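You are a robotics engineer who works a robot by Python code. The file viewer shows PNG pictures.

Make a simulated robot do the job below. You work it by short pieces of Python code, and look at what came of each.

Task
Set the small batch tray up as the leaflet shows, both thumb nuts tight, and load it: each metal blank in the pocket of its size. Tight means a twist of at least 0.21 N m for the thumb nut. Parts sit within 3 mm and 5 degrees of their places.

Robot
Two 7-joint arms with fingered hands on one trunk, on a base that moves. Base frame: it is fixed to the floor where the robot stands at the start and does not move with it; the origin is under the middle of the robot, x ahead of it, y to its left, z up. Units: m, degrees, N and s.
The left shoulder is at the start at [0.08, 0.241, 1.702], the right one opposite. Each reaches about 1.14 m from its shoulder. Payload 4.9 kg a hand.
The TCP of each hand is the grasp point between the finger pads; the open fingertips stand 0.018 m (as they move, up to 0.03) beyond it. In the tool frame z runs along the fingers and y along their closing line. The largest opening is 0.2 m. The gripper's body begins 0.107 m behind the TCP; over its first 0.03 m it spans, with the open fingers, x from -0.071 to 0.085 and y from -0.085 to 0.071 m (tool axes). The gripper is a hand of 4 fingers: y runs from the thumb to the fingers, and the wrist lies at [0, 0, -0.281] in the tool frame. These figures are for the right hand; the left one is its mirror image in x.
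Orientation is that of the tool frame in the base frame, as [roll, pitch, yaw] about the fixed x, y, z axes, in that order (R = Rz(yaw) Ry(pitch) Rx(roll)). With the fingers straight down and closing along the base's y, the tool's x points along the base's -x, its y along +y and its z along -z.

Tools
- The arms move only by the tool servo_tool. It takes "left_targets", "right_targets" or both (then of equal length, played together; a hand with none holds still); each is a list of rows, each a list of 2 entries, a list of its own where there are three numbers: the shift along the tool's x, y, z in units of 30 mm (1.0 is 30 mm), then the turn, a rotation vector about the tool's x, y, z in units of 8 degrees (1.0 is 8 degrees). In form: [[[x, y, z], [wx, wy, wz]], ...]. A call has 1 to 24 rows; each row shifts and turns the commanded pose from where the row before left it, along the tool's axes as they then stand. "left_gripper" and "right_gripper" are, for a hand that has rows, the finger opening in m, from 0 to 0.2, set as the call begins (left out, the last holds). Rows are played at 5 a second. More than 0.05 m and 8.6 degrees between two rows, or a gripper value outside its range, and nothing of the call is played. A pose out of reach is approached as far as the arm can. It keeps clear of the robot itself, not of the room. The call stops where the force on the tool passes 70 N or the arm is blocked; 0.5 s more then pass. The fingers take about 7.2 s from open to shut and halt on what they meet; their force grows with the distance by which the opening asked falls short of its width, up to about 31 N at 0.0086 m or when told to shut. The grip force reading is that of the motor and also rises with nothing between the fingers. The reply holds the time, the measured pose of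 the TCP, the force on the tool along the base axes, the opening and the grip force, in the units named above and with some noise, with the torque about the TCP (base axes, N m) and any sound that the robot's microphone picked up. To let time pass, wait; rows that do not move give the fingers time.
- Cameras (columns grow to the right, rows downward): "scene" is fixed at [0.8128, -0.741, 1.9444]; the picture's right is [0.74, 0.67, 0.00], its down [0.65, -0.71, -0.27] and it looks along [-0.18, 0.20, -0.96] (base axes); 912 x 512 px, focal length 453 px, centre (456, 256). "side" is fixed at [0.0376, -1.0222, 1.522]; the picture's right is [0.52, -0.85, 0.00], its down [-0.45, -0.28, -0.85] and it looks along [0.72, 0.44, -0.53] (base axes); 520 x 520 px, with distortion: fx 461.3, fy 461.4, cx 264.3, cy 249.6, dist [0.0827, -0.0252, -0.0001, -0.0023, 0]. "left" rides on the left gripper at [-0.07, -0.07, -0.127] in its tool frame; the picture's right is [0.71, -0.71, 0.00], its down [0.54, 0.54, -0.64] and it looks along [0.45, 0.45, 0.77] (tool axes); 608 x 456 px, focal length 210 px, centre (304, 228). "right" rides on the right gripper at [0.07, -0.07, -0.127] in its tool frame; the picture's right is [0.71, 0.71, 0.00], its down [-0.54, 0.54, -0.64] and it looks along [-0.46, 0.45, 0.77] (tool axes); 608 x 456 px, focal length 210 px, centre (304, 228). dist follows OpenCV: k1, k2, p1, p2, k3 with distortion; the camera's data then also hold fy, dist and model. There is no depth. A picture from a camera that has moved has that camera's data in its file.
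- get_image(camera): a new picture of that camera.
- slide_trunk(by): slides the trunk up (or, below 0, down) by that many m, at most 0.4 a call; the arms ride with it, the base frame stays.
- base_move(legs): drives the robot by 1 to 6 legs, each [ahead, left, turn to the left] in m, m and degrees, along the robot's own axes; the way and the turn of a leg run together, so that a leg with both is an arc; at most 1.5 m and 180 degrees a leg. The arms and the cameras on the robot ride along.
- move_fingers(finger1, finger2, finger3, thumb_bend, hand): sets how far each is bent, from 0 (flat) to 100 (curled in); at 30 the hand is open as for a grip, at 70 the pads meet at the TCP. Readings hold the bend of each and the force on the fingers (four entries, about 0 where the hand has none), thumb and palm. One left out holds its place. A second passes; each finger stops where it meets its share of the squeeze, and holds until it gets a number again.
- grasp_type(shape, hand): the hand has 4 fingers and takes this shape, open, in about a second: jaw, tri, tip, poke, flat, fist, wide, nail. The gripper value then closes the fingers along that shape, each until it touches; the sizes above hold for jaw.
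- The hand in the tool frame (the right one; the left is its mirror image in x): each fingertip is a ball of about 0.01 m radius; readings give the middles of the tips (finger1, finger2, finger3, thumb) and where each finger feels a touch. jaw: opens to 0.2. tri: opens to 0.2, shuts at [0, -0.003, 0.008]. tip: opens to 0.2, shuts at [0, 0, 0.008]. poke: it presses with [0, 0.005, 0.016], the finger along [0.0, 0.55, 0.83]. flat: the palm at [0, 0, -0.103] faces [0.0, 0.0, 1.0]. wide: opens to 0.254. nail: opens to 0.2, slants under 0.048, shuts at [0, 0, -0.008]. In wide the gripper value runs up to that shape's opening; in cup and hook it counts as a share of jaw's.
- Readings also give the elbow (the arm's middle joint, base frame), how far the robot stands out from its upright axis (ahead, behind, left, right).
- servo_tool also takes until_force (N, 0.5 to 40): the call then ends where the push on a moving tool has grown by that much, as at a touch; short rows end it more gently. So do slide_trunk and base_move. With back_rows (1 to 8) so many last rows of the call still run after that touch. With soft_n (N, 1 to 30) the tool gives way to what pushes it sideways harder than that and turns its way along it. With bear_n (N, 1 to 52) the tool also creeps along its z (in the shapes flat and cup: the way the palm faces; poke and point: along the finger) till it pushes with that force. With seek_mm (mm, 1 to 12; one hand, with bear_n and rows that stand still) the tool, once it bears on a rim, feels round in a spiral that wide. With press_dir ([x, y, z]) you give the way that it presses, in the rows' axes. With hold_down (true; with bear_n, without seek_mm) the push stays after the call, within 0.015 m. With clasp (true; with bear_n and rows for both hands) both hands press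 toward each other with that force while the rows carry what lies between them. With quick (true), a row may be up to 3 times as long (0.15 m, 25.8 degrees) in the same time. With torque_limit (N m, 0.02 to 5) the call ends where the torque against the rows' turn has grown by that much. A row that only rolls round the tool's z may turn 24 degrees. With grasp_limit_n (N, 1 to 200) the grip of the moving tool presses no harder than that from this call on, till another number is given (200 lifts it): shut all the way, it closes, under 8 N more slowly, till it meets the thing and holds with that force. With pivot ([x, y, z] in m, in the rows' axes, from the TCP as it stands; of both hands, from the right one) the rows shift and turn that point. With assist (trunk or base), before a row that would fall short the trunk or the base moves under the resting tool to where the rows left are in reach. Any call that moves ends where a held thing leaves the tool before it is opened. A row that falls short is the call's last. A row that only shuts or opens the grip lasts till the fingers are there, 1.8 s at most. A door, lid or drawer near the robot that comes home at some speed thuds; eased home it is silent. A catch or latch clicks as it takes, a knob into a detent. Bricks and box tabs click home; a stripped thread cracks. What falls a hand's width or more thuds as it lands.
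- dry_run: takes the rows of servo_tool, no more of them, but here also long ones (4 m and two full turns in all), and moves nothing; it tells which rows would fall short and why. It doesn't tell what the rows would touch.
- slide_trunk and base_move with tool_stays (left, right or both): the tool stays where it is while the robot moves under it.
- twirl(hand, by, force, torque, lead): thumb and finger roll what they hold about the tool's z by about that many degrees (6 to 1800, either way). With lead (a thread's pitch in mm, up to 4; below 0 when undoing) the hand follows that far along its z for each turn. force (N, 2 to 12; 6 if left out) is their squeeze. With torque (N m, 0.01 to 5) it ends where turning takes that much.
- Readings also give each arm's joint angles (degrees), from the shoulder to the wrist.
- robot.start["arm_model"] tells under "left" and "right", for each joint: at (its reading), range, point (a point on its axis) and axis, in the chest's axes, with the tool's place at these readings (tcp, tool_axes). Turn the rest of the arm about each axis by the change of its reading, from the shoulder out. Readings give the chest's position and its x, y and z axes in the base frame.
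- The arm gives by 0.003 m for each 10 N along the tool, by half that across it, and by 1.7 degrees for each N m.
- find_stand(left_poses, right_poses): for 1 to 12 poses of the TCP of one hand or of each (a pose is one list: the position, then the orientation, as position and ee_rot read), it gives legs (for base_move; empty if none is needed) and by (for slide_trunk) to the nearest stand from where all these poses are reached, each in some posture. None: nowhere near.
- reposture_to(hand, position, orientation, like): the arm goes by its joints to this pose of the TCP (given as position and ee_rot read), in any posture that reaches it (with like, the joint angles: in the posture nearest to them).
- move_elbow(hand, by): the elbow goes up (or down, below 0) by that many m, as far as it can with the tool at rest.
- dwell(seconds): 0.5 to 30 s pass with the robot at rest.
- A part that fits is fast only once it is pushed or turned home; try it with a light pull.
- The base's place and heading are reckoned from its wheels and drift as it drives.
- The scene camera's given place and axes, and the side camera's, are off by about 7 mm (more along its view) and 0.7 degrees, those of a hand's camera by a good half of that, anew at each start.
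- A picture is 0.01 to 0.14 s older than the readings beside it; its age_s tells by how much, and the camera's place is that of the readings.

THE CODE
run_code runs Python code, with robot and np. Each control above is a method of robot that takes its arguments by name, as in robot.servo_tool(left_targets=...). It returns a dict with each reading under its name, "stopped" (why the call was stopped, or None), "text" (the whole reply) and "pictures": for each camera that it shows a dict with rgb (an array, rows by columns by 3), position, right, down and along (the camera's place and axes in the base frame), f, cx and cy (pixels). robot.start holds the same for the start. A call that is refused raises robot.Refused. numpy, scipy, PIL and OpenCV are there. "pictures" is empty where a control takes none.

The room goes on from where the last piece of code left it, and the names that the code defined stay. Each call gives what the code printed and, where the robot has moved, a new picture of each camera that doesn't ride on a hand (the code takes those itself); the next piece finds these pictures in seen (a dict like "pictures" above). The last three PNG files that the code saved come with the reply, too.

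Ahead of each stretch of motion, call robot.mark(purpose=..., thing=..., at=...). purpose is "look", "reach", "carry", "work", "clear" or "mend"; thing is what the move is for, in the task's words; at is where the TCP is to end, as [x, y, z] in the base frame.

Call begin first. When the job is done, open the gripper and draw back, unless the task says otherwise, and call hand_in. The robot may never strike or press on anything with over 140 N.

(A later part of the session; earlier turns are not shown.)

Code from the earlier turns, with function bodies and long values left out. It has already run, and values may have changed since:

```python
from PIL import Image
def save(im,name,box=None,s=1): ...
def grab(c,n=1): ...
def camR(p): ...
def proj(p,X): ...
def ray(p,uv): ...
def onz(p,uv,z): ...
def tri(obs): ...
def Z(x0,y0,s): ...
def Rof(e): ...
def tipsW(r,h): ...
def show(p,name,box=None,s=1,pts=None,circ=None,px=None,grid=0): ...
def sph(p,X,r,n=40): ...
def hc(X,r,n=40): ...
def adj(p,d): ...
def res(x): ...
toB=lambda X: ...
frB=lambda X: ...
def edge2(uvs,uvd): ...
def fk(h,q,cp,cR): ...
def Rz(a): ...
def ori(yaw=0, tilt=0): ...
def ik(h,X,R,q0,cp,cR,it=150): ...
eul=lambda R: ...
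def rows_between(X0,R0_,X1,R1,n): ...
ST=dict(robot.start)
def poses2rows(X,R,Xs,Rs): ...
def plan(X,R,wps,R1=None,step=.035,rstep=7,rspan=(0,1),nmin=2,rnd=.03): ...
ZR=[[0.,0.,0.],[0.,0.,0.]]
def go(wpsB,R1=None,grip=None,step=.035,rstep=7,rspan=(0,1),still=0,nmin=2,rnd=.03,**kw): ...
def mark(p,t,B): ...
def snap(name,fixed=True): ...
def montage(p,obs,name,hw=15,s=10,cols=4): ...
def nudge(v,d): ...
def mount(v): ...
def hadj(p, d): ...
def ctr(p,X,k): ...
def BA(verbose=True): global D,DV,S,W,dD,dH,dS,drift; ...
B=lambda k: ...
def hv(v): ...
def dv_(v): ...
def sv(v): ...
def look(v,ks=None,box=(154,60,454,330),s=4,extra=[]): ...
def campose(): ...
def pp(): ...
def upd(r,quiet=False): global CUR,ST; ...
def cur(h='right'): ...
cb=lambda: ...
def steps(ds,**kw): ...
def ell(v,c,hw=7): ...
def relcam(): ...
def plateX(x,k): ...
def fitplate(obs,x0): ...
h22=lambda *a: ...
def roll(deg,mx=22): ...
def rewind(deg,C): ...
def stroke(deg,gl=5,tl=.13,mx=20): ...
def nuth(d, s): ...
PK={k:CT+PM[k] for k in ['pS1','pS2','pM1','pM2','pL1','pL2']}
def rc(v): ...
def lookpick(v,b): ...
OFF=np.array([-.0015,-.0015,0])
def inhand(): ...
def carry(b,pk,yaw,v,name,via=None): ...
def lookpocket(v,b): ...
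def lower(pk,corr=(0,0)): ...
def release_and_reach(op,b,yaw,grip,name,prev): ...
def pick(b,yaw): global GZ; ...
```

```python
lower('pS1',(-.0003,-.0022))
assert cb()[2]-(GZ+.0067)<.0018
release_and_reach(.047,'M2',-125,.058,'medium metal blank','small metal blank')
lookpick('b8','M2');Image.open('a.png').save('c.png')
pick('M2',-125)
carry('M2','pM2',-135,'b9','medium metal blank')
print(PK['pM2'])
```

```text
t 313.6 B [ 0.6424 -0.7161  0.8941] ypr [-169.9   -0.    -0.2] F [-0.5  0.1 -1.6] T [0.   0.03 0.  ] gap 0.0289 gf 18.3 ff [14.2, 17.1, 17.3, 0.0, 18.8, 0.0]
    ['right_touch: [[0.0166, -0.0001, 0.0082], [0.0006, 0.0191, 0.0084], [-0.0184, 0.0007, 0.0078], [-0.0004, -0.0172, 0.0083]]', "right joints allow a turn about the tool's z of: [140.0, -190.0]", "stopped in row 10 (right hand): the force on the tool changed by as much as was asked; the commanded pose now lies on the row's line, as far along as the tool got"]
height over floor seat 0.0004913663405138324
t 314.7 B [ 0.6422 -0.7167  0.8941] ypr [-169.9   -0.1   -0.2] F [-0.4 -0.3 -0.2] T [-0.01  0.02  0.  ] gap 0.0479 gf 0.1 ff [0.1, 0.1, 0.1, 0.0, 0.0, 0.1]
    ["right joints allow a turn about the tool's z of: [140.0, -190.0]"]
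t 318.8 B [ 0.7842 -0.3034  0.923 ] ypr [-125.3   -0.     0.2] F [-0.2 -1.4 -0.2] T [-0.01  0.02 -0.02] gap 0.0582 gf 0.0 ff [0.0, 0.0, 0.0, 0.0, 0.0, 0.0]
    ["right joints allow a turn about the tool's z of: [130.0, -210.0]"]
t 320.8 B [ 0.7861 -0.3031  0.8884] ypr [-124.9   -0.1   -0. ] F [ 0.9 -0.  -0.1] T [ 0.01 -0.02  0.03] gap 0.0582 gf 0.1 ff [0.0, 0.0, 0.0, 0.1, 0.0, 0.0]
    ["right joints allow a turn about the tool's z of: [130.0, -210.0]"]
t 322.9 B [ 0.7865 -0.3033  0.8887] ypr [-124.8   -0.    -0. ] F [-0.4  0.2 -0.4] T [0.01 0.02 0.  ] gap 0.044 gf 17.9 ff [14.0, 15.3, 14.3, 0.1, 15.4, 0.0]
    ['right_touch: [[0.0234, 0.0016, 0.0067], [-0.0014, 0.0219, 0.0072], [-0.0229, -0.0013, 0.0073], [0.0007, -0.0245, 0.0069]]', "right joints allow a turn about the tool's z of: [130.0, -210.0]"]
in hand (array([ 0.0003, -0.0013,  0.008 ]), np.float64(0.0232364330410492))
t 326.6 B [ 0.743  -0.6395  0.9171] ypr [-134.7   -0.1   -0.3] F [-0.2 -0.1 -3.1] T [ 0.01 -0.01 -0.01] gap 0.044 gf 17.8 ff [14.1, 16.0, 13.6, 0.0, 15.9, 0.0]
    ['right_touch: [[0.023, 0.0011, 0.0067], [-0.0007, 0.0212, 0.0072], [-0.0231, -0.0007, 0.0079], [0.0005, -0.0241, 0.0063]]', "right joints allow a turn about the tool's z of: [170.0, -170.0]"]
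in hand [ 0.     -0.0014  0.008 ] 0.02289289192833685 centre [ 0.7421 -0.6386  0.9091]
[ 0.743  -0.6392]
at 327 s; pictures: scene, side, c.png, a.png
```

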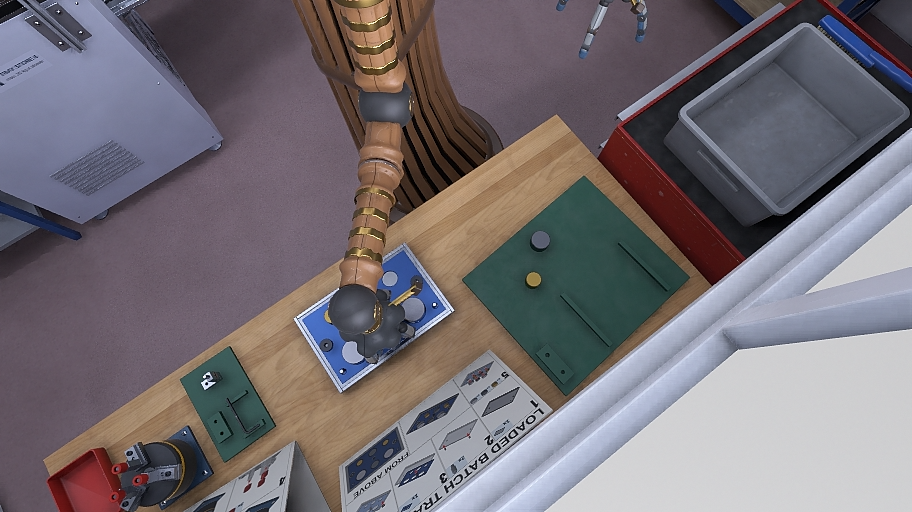

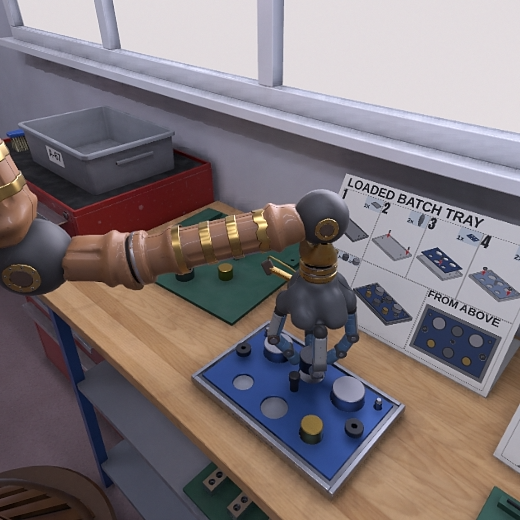

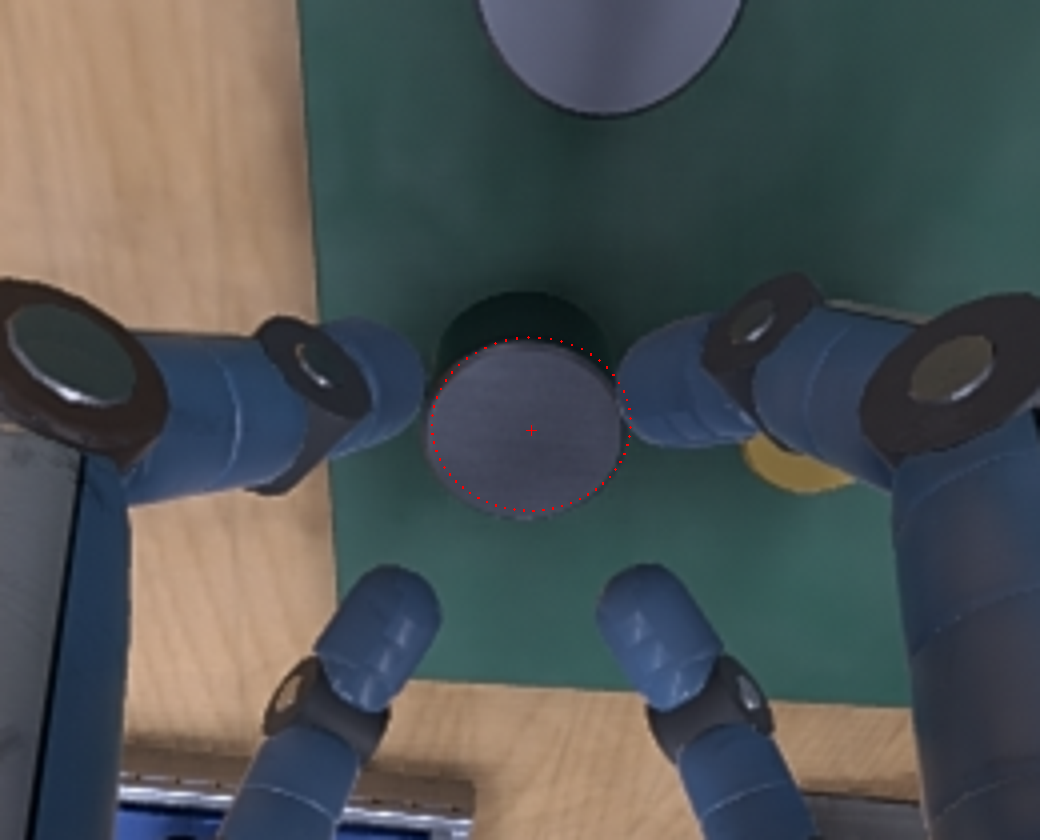

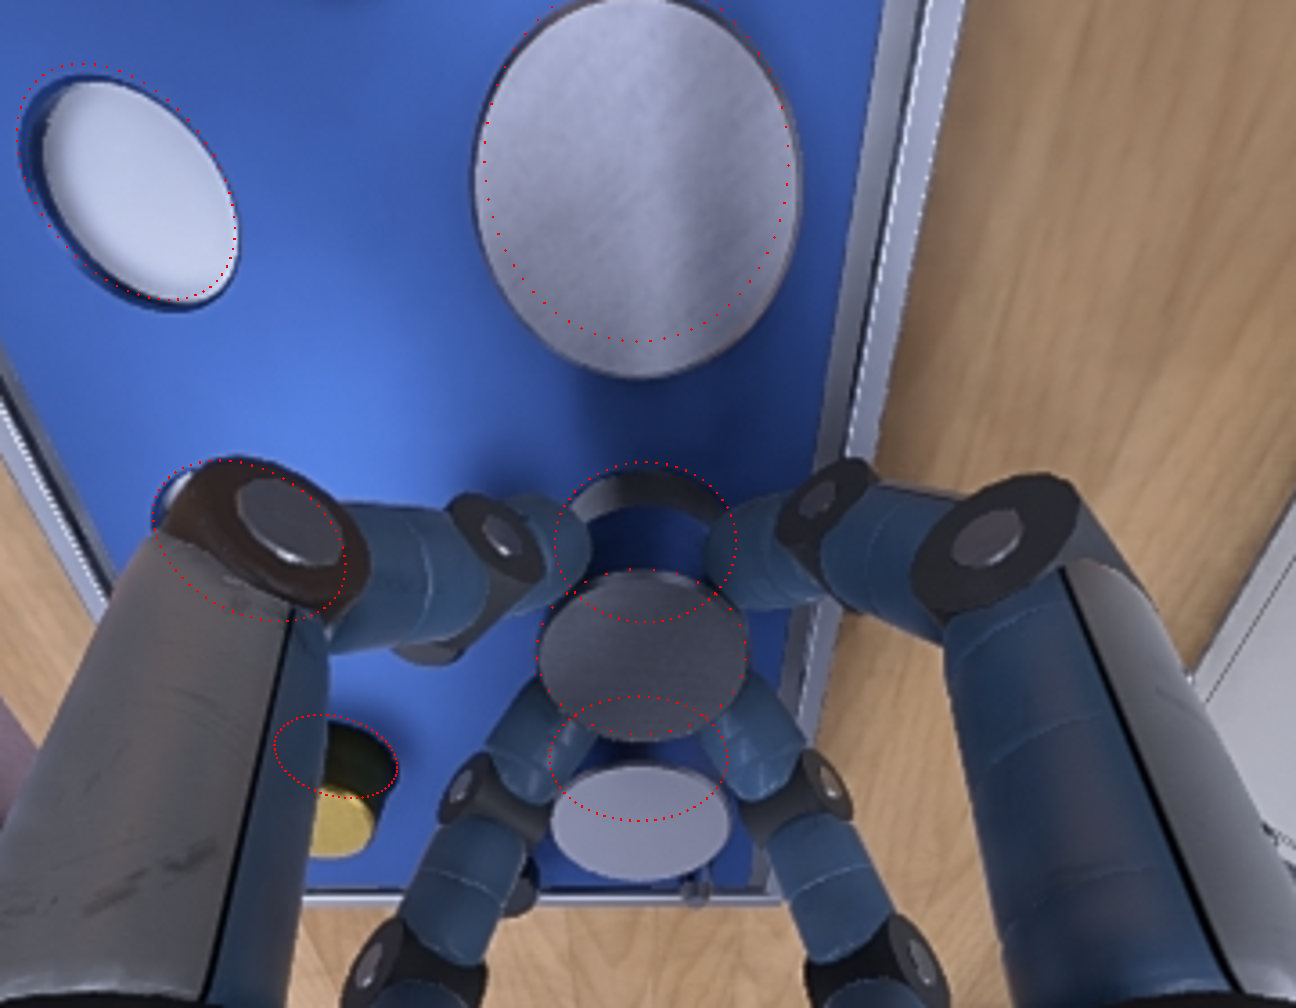

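```python
lower('pM2',(0,-.0016))
assert cb()[2]-(GZ+.0067)<.0018
release_and_reach(.057,'M1',-135,.057,'medium metal blank','medium metal blank')
lookpick('b10','M1');Image.open('a.png').save('c.png')
pick('M1',-135)
carry('M1','pM1',-135,'b11','medium metal blank')
print(PK['pM1'])
```

```text
t 329.3 B [ 0.745  -0.6412  0.8925] ypr [-134.8   -0.    -0.3] F [-0.6  0.8 -2.6] T [0.02 0.09 0.01] gap 0.0438 gf 17.3 ff [13.9, 16.9, 14.3, 0.1, 17.0, 0.1]
    ['right_touch: [[0.0233, -0.0002, 0.006], [-0.0011, 0.0212, 0.0067], [-0.0231, -0.0005, 0.0075], [0.0008, -0.0243, 0.0073]]', "right joints allow a turn about the tool's z of: [170.0, -170.0]", "stopped in row 10 (right hand): the force on the tool changed by as much as was asked; the commanded pose now lies on the row's line, as far along as the tool got"]
height over floor seat -0.002887387978103173
t 330.6 B [ 0.7456 -0.6415  0.8923] ypr [-134.8   -0.1   -0.4] F [-0.6 -0.   0.4] T [-0.03 -0.03 -0.01] gap 0.0583 gf 0.1 ff [0.0, 0.1, 0.0, 0.1, 0.1, 0.0]
    ["right joints allow a turn about the tool's z of: [170.0, -170.0]"]
t 334.6 B [ 0.7833 -0.2119  0.9253] ypr [-135.     0.     0.4] F [-0.1  1.2 -0.3] T [ 0.    0.   -0.02] gap 0.058 gf 0.2 ff [0.1, 0.1, 0.0, 0.0, 0.1, 0.0]
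    ["right joints allow a turn about the tool's z of: [110.0, -230.0]"]
t 336.6 B [ 0.7849 -0.215   0.8893] ypr [-134.9    0.1   -0.2] F [0.6 0.5 0.5] T [0.03 0.01 0.01] gap 0.058 gf 0.0 ff [0.1, 0.0, 0.0, 0.1, 0.1, 0.0]
    ["right joints allow a turn about the tool's z of: [110.0, -230.0]"]
t 338.7 B [ 0.7837 -0.2149  0.8885] ypr [-134.9    0.1   -0.2] F [-0.3  0.5 -0.3] T [-0.02 -0.01  0.04] gap 0.0438 gf 18.1 ff [15.0, 15.3, 15.7, 0.0, 15.8, 0.0]
    ['right_touch: [[0.023, 0.0012, 0.0072], [-0.0007, 0.0209, 0.0075], [-0.022, 0.0004, 0.008], [0.0005, -0.0236, 0.0074]]', "right joints allow a turn about the tool's z of: [110.0, -230.0]"]
in hand (array([ 0.0005, -0.0013,  0.008 ]), np.float64(0.022435769247826545))
t 342.7 B [ 0.6393 -0.6379  0.9167] ypr [-135.3   -0.4   -0. ] F [ 0.4  0.3 -3.4] T [-0.01 -0.    0.  ] gap 0.0435 gf 18.0 ff [14.9, 14.5, 15.5, 0.0, 16.4, 0.1]
    ['right_touch: [[0.0229, -0.0004, 0.0069], [-0.0011, 0.021, 0.0069], [-0.0224, -0.0002, 0.0086], [0.001, -0.0236, 0.0067]]', "right joints allow a turn about the tool's z of: [170.0, -230.0]"]
in hand [ 0.0002 -0.0013  0.008 ] 0.022499680404741266 centre [ 0.6386 -0.6368  0.9087]
[ 0.641  -0.6392]
at 343 s; pictures: scene, side, c.png, a.png
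```

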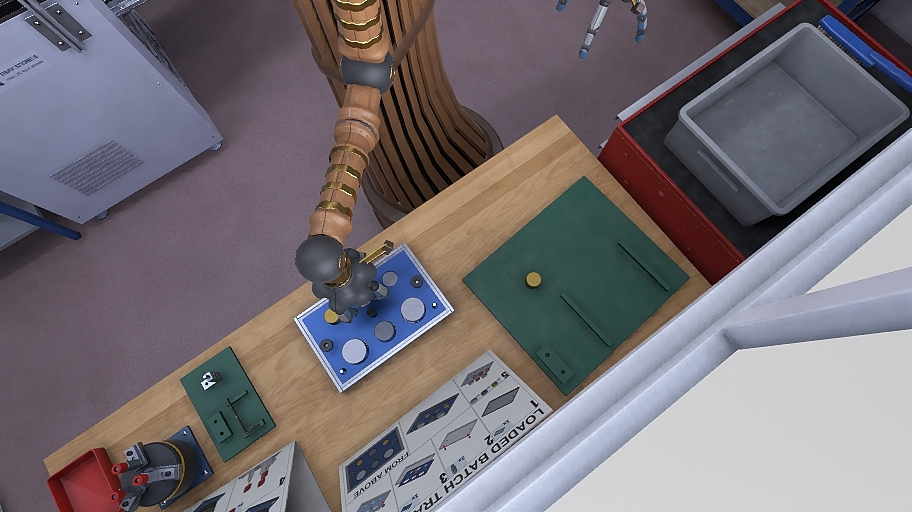

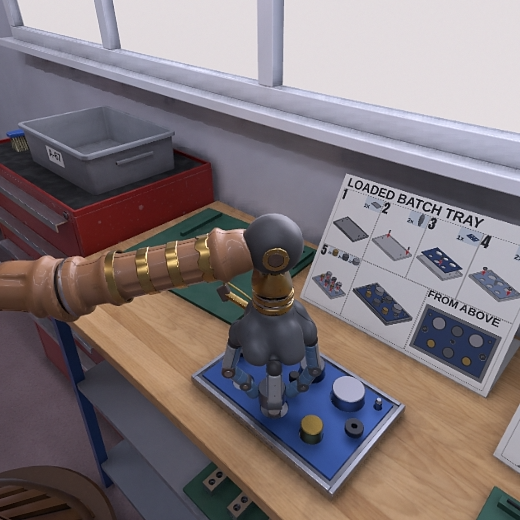

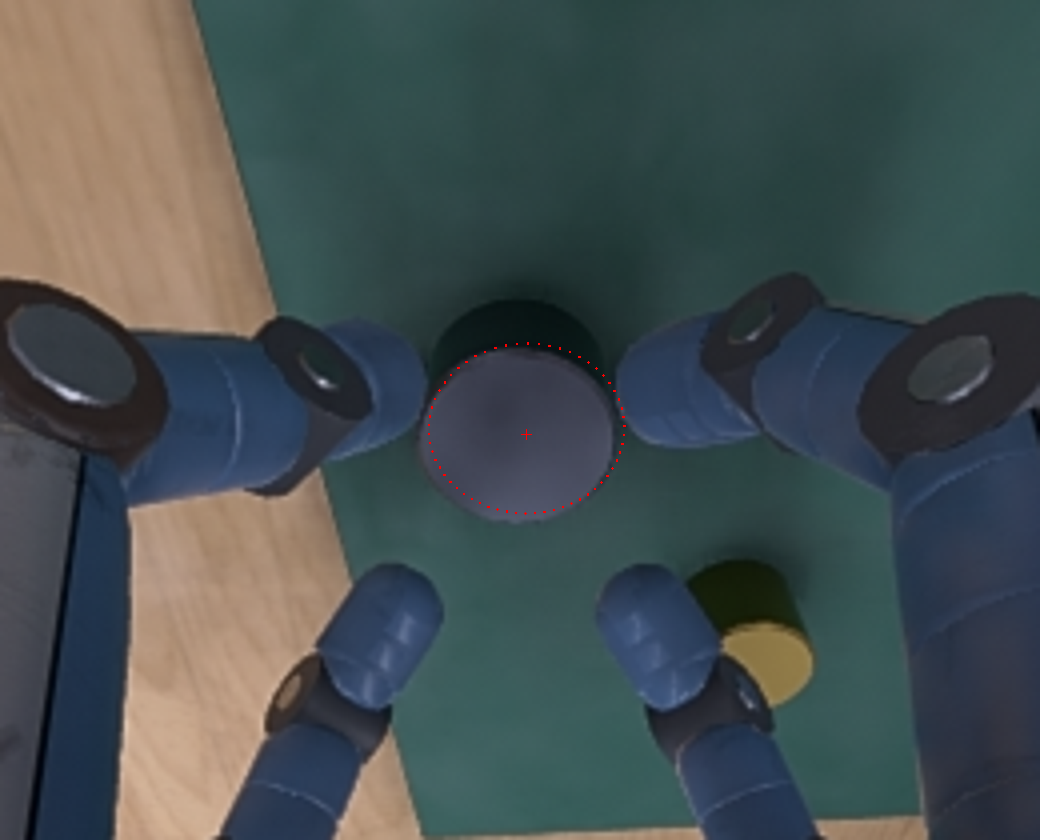

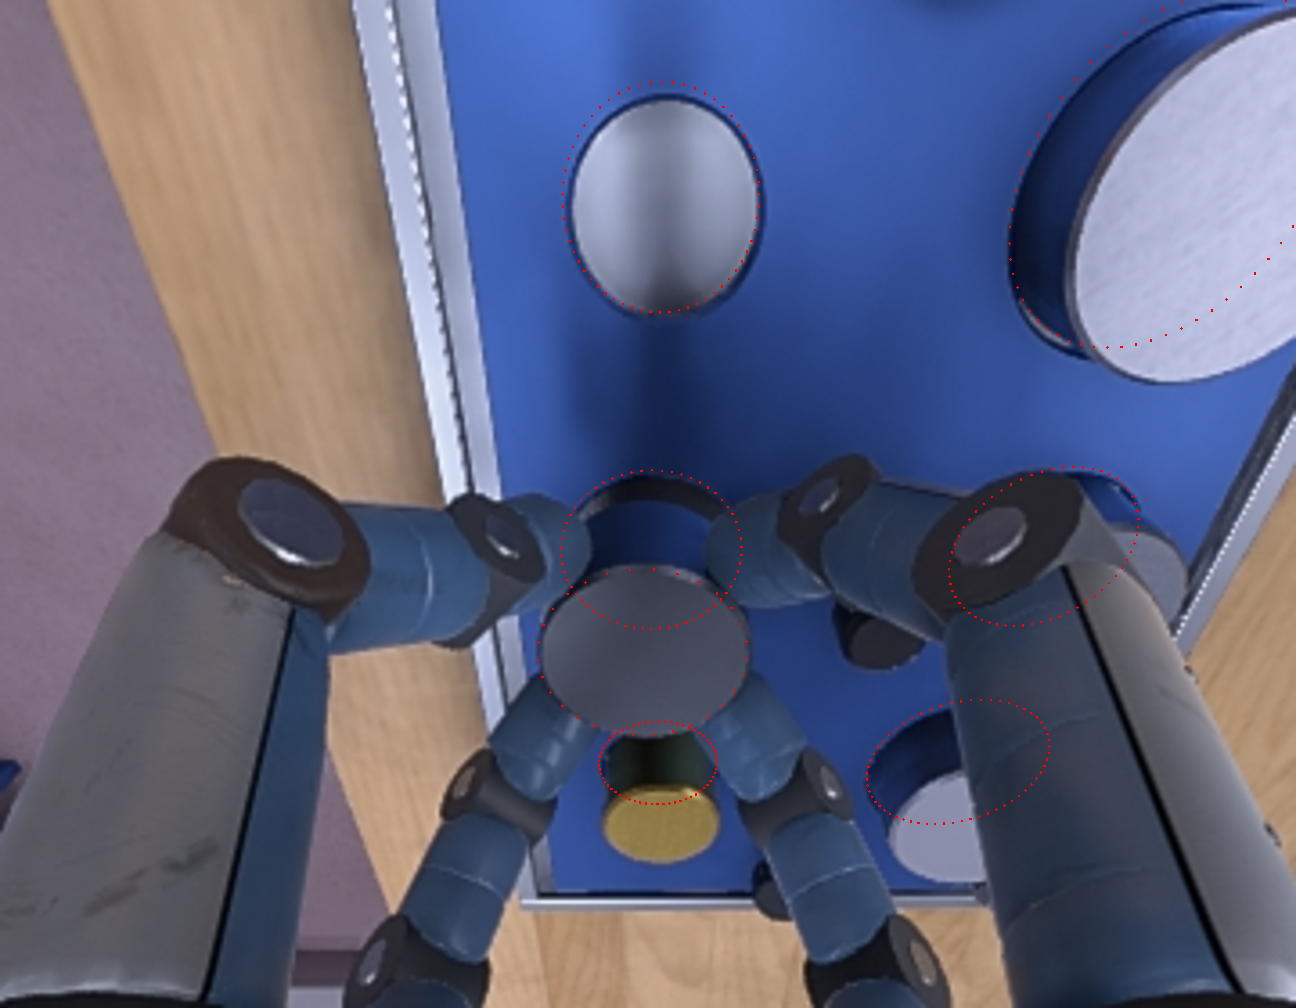

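```python
print(cb())
lower('pM1',(.0003,-.0016)); print(cb(), cb()[2]-(GZ+.0067))
```

```text
[ 0.6393 -0.6379  0.9167]
t 345.3 B [ 0.6427 -0.6421  0.8935] ypr [-135.4   -0.2    0. ] F [-0.4  1.6 -3.3] T [0.03 0.06 0.02] gap 0.0433 gf 18.1 ff [14.6, 14.3, 15.8, 0.0, 18.8, 0.0]
    ['right_touch: [[0.0229, -0.0004, 0.0076], [-0.0019, 0.0212, 0.0067], [-0.0216, -0.0009, 0.0079], [0.0, -0.0236, 0.0067]]', "right joints allow a turn about the tool's z of: [170.0, -230.0]", "stopped in row 10 (right hand): the force on the tool changed by as much as was asked; the commanded pose now lies on the row's line, as far along as the tool got"]
height over floor seat -0.0017134155022549002
[ 0.6427 -0.6421  0.8935] -0.0017134155022549002
at 345 s; pictures: scene, side
```

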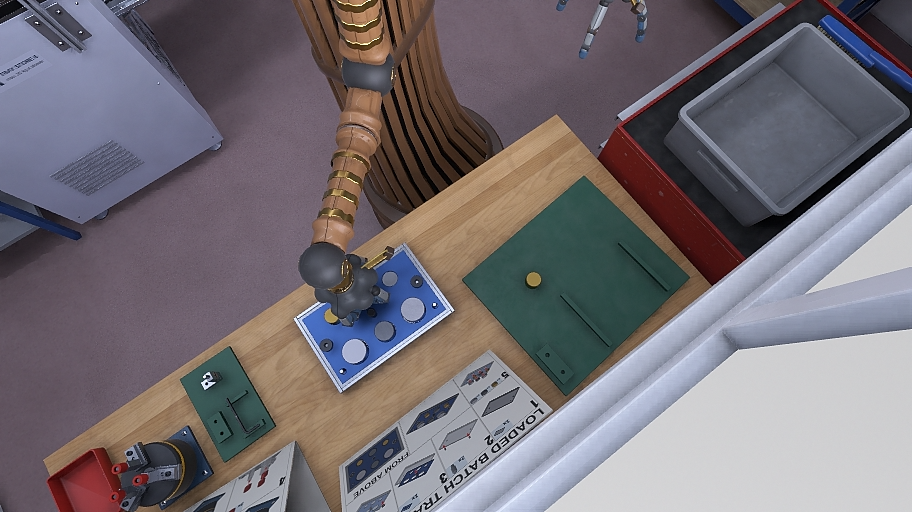

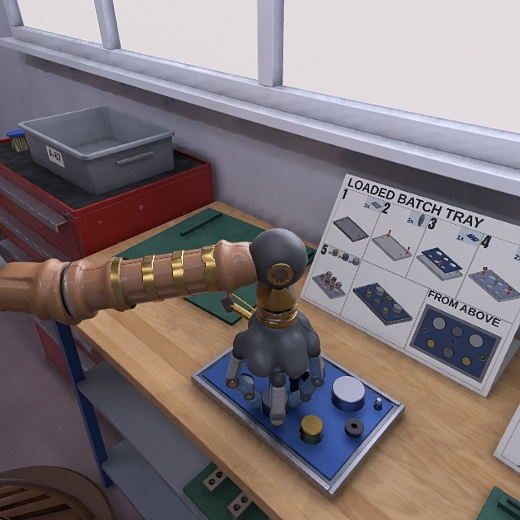

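```python
release_and_reach(.057,'S1',-150,.05,'small metal blank','medium metal blank')
pick('S1',-150)
carry('S1','pS2',-160,'b13','small metal blank')
```

```text
t 346.7 B [ 0.6432 -0.6422  0.8934] ypr [-135.4   -0.3   -0. ] F [ 0.3 -0.3 -0.4] T [0.02 0.02 0.01] gap 0.0579 gf 0.0 ff [0.1, 0.0, 0.0, 0.0, 0.0, 0.0]
    ["right joints allow a turn about the tool's z of: [170.0, -230.0]"]
t 350.0 B [ 0.8486 -0.2869  0.9241] ypr [-149.7    0.2    0.1] F [ 0.3 -0.   0.4] T [0.02 0.02 0.  ] gap 0.0499 gf 0.0 ff [0.1, 0.0, 0.0, 0.0, 0.0, 0.0]
    ["right joints allow a turn about the tool's z of: [100.0, -240.0]"]
t 351.7 B [ 0.8499 -0.2878  0.8874] ypr [-150.1   -0.    -0.1] F [-0.4  0.   0.3] T [ 0.   -0.02 -0.01] gap 0.0499 gf 0.1 ff [0.1, 0.0, 0.1, 0.0, 0.0, 0.1]
    ["right joints allow a turn about the tool's z of: [100.0, -240.0]"]
t 353.1 B [ 0.8496 -0.2887  0.8868] ypr [-150.1   -0.    -0. ] F [ 1.4 -1.2  0.2] T [-0.01  0.03  0.03] gap 0.0314 gf 18.3 ff [16.2, 15.3, 15.4, 0.0, 15.7, 0.1]
    ['right_touch: [[0.0185, -0.0001, 0.008], [-0.0006, 0.0176, 0.0069], [-0.0185, -0.0003, 0.0076], [-0.0008, -0.0183, 0.0078]]', "right joints allow a turn about the tool's z of: [100.0, -240.0]"]
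in hand (array([ 0.    , -0.0004,  0.008 ]), np.float64(0.018234594865953437))
t 356.2 B [ 0.643  -0.5618  0.9159] ypr [-160.     0.1   -0. ] F [ 0.4 -0.1 -2.9] T [ 0.01 -0.02  0.01] gap 0.0314 gf 18.2 ff [16.0, 15.3, 15.5, 0.0, 15.8, 0.0]
    ['right_touch: [[0.0178, -0.0006, 0.0079], [-0.0004, 0.0181, 0.0069], [-0.0177, 0.0001, 0.0079], [0.0004, -0.0177, 0.0075]]', "right joints allow a turn about the tool's z of: [140.0, -270.0]"]
in hand [0.0001 0.0002 0.008 ] 0.01783204793995438 centre [ 0.6431 -0.562   0.9079]
at 356 s; pictures: scene, side, a.png
```

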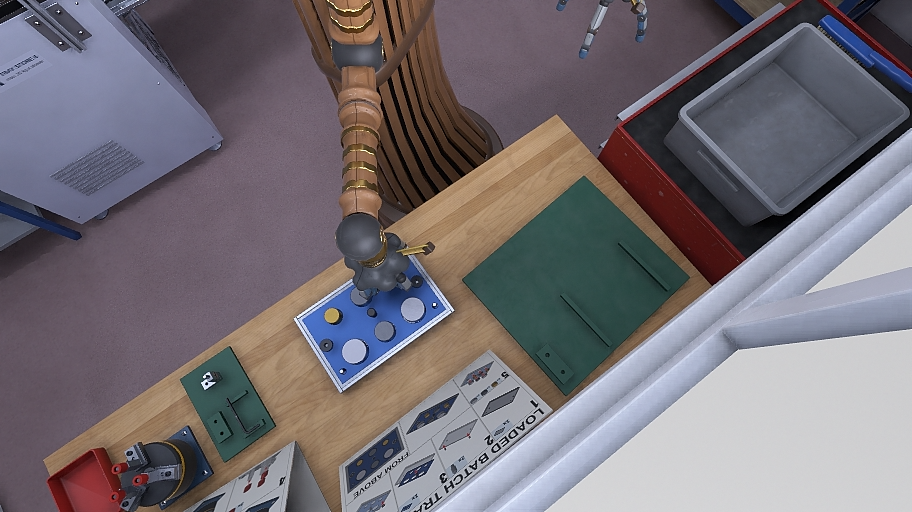

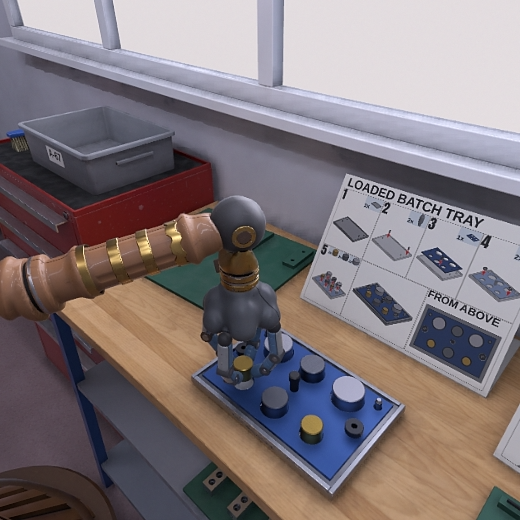

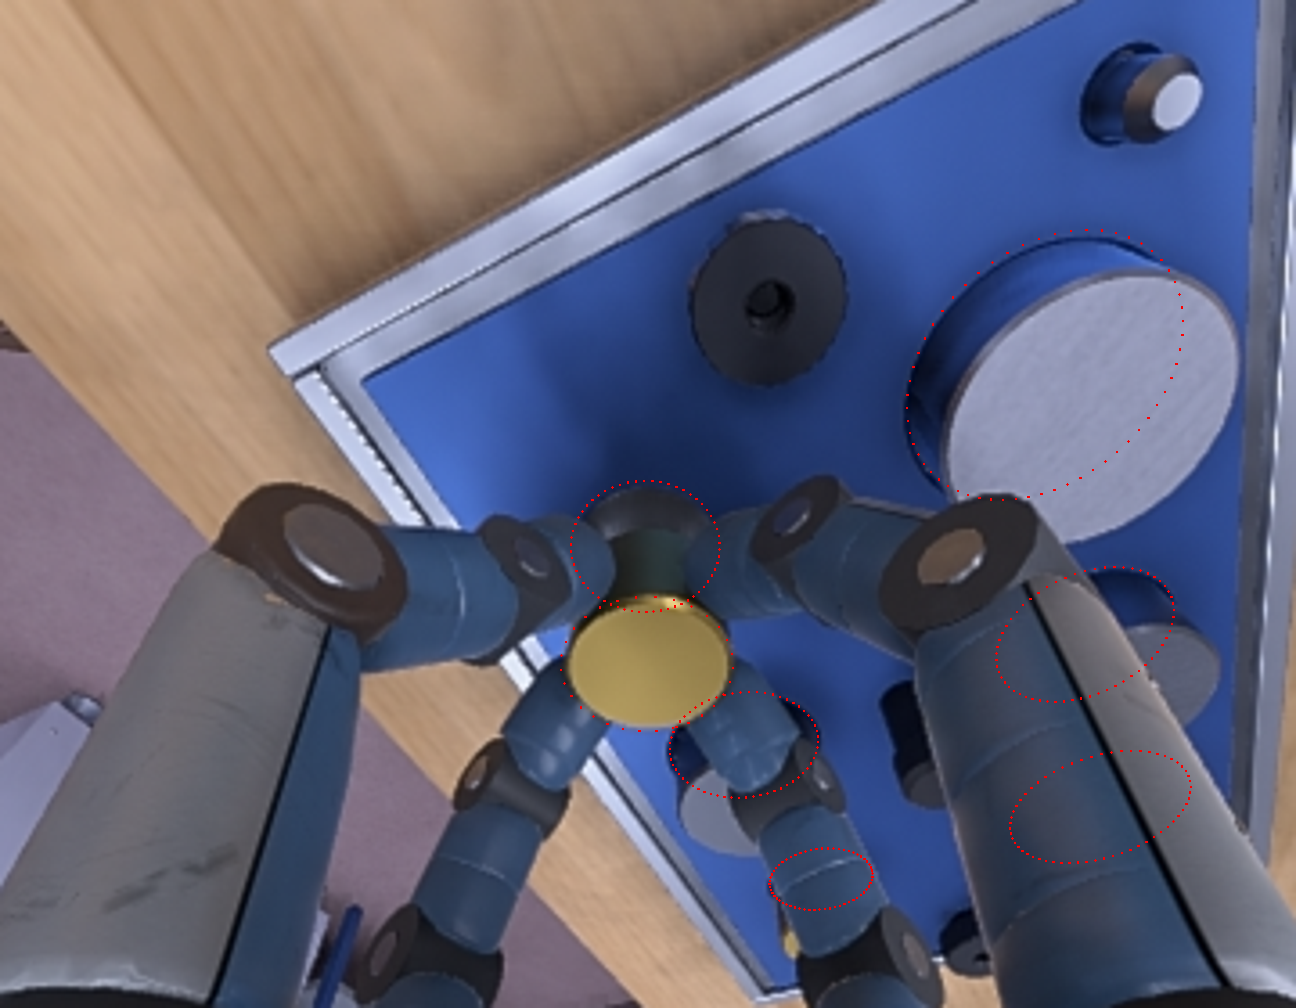

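```python
lower('pS2',(.0001,-.0014)); print(cb(), cb()[2]-(GZ+.0067))
```

```text
t 358.7 B [ 0.6426 -0.5627  0.8929] ypr [-159.9    0.1   -0. ] F [-0.5  0.6 -1.4] T [0.01 0.01 0.02] gap 0.0314 gf 18.0 ff [16.4, 15.5, 17.4, 0.0, 16.9, 0.0]
    ['right_touch: [[0.0175, -0.0003, 0.0074], [-0.0002, 0.0182, 0.0071], [-0.0187, -0.0003, 0.0079], [0.0002, -0.018, 0.0071]]', "right joints allow a turn about the tool's z of: [140.0, -270.0]", "stopped in row 10 (right hand): the force on the tool changed by as much as was asked; the commanded pose now lies on the row's line, as far along as the tool got"]
height over floor seat -0.0006148685082468797
[ 0.6426 -0.5627  0.8929] -0.0006148685082468797
at 359 s; pictures: scene, side
```

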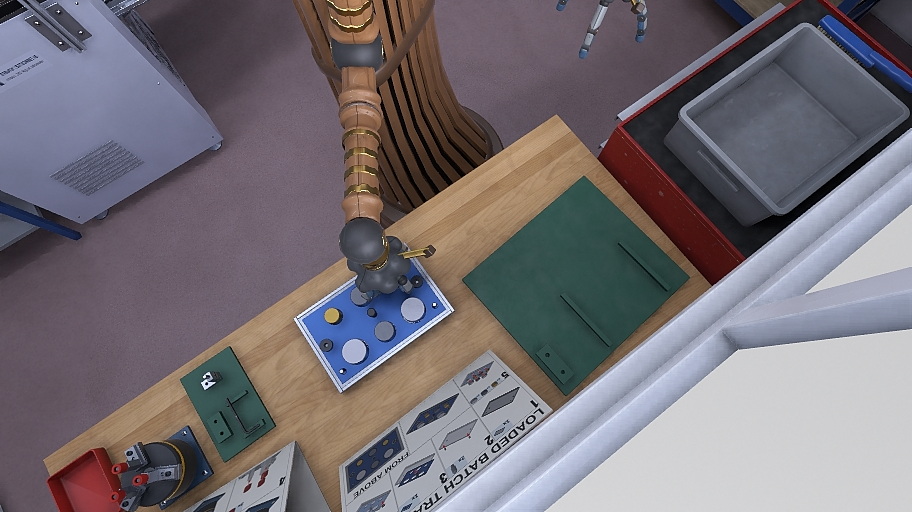

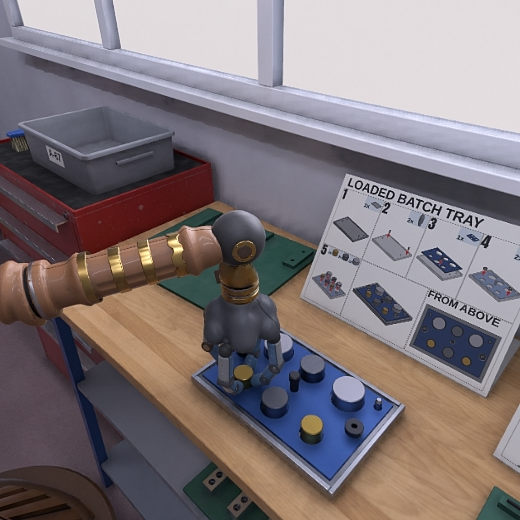

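```python
end=np.array([0.60,-0.44,1.03])
mark('clear','small metal blank',end)
upd(robot.servo_tool(right_targets=[ZR],right_gripper=.046,grasp_limit_n=200))
go([np.r_[cb()[:2],.97],end],ori(-160,0),rnd=.035,step=.04)
snap('f')
show(dv_('f'),'a.png',(185,290,425,500),5.5)
show(sv('f'),'b.png',(280,230,470,400),6)
from PIL import Image
Image.fromarray(robot.get_image(camera='right')['pictures']['right']['rgb']).resize((1216,912),Image.LANCZOS).save('c.png')
```

```text
t 359.9 B [ 0.6432 -0.562   0.893 ] ypr [-160.     0.1   -0. ] F [-0.5  0.7  1.5] T [-0.03 -0.01  0.02] gap 0.0464 gf 0.1 ff [0.0, 0.0, 0.0, 0.1, 0.0, 0.1]
    ["right joints allow a turn about the tool's z of: [140.0, -270.0]"]
t 365.3 B [ 0.5998 -0.4397  1.0302] ypr [-160.     0.    -0.1] F [ 0.  -0.2  1.2] T [-0.02  0.01  0.  ] gap 0.0464 gf 0.0 ff [0.0, 0.1, 0.0, 0.0, 0.0, 0.0]
    ["right joints allow a turn about the tool's z of: [100.0, -290.0]"]
at 365 s; pictures: scene, side, a.png, b.png, c.png
```

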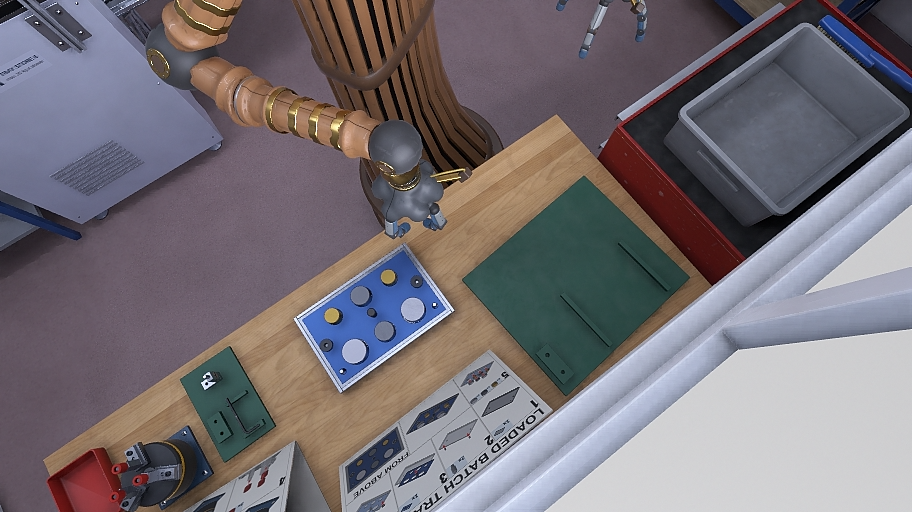

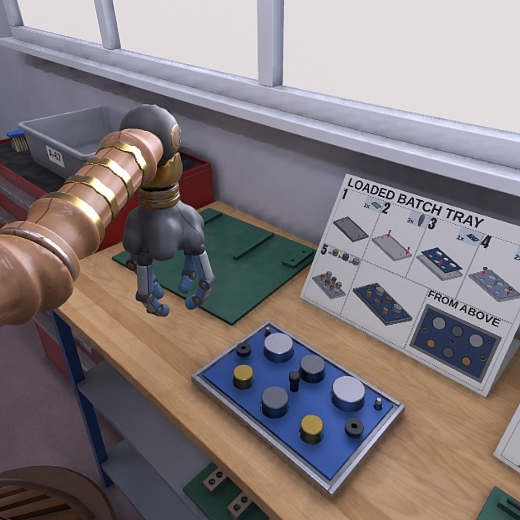

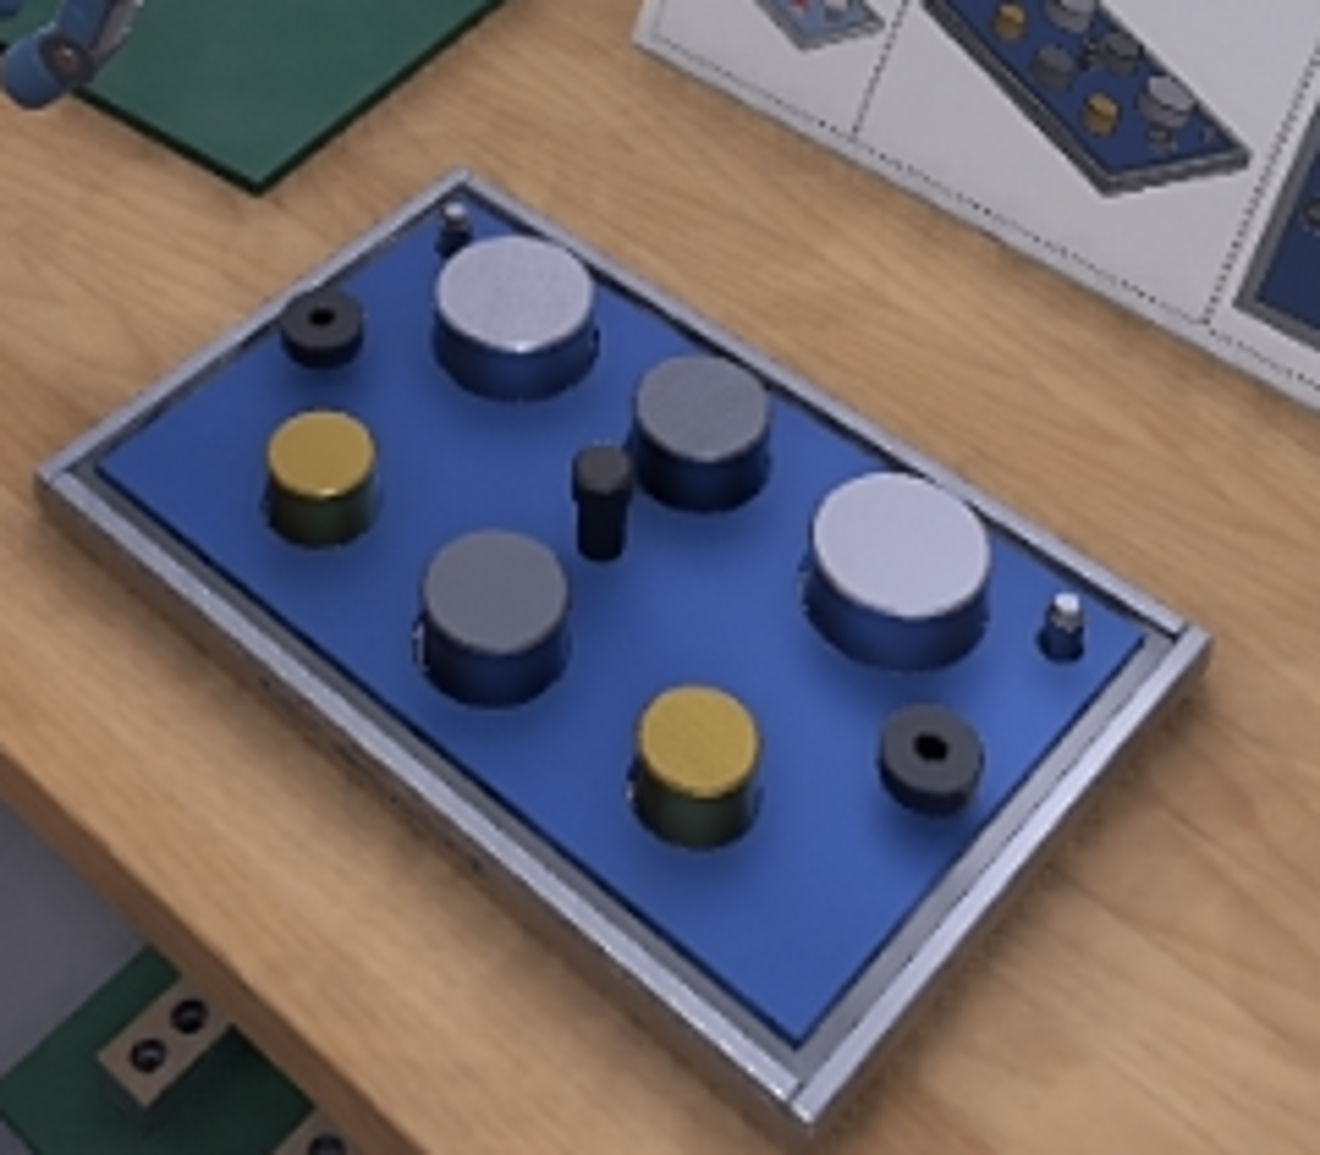

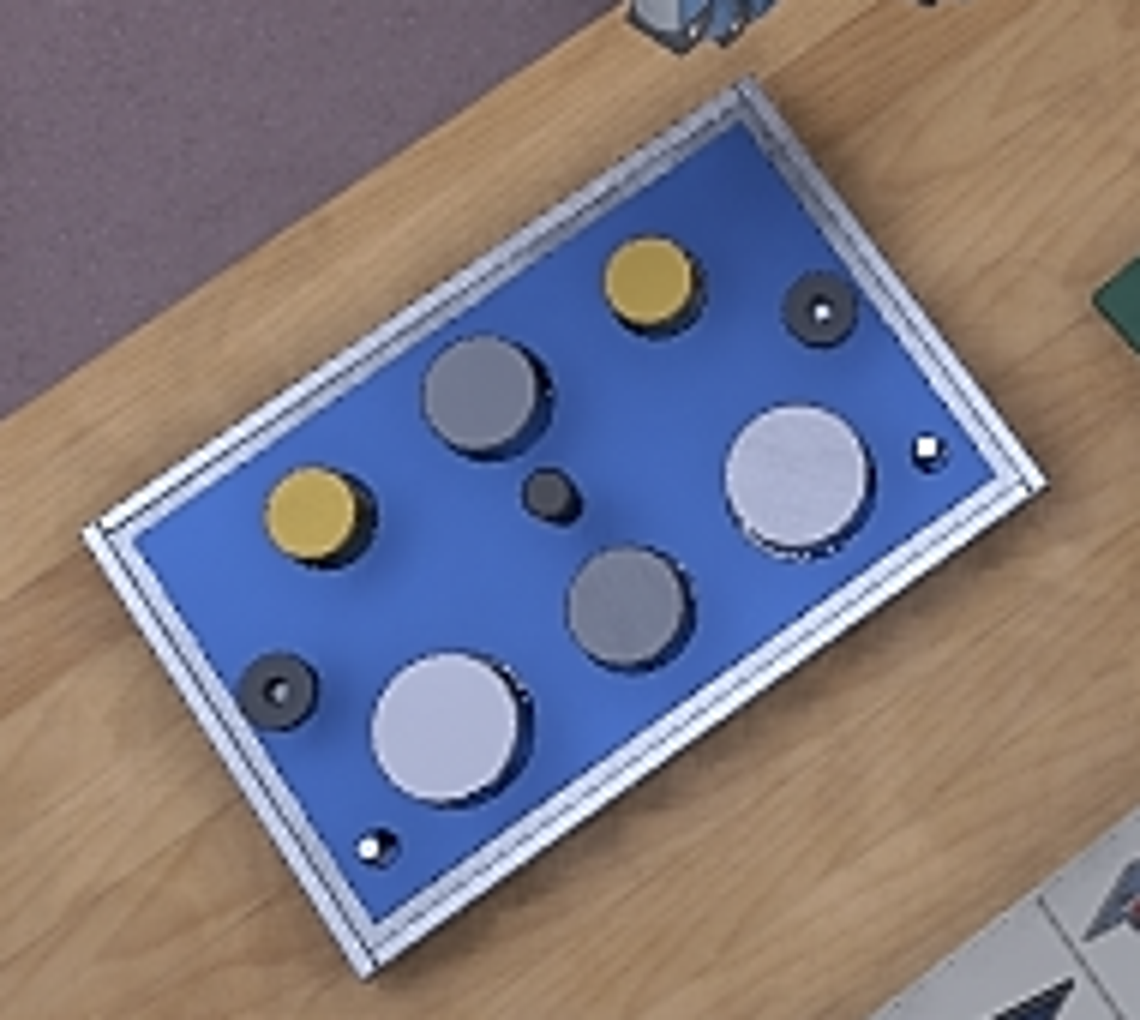

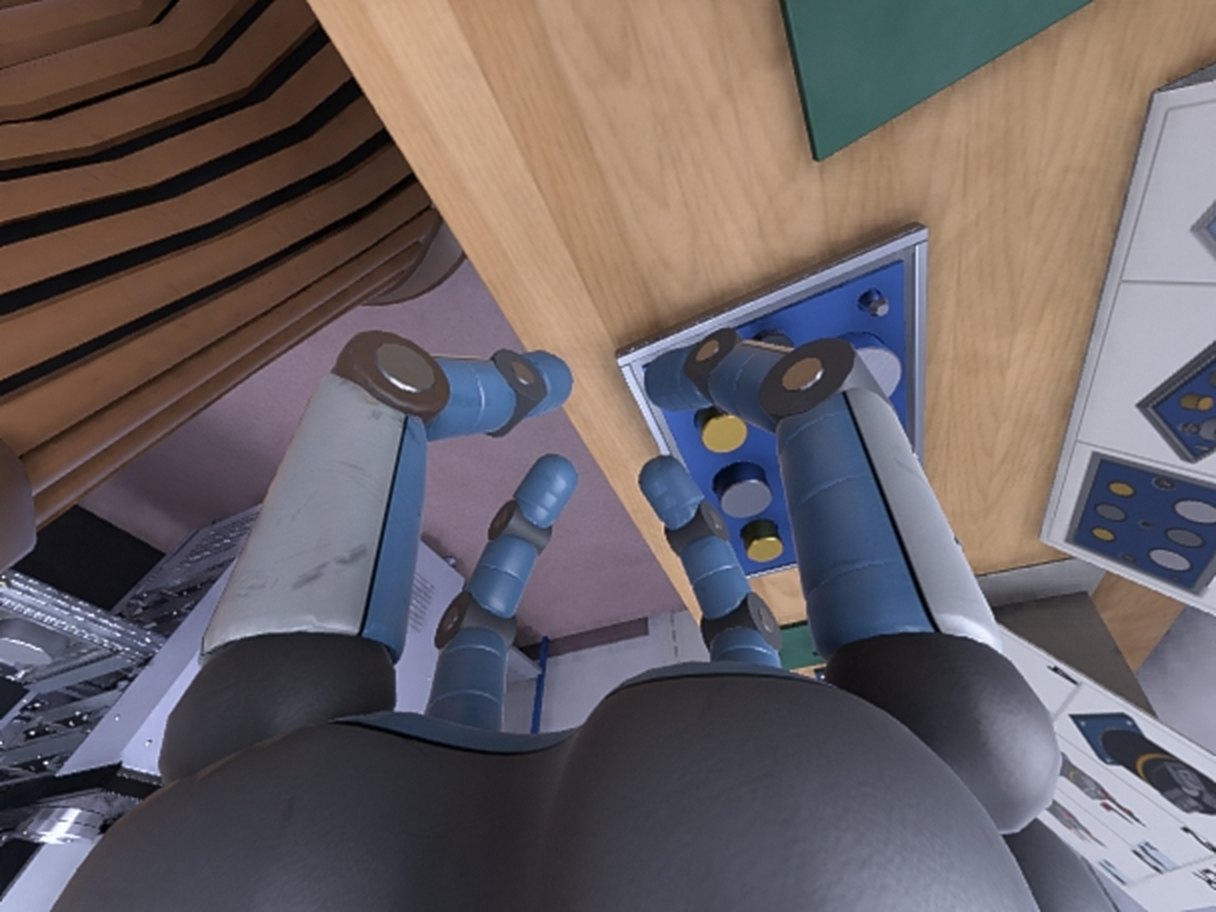

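Request:
hand_in()

```text
Handed in.
```

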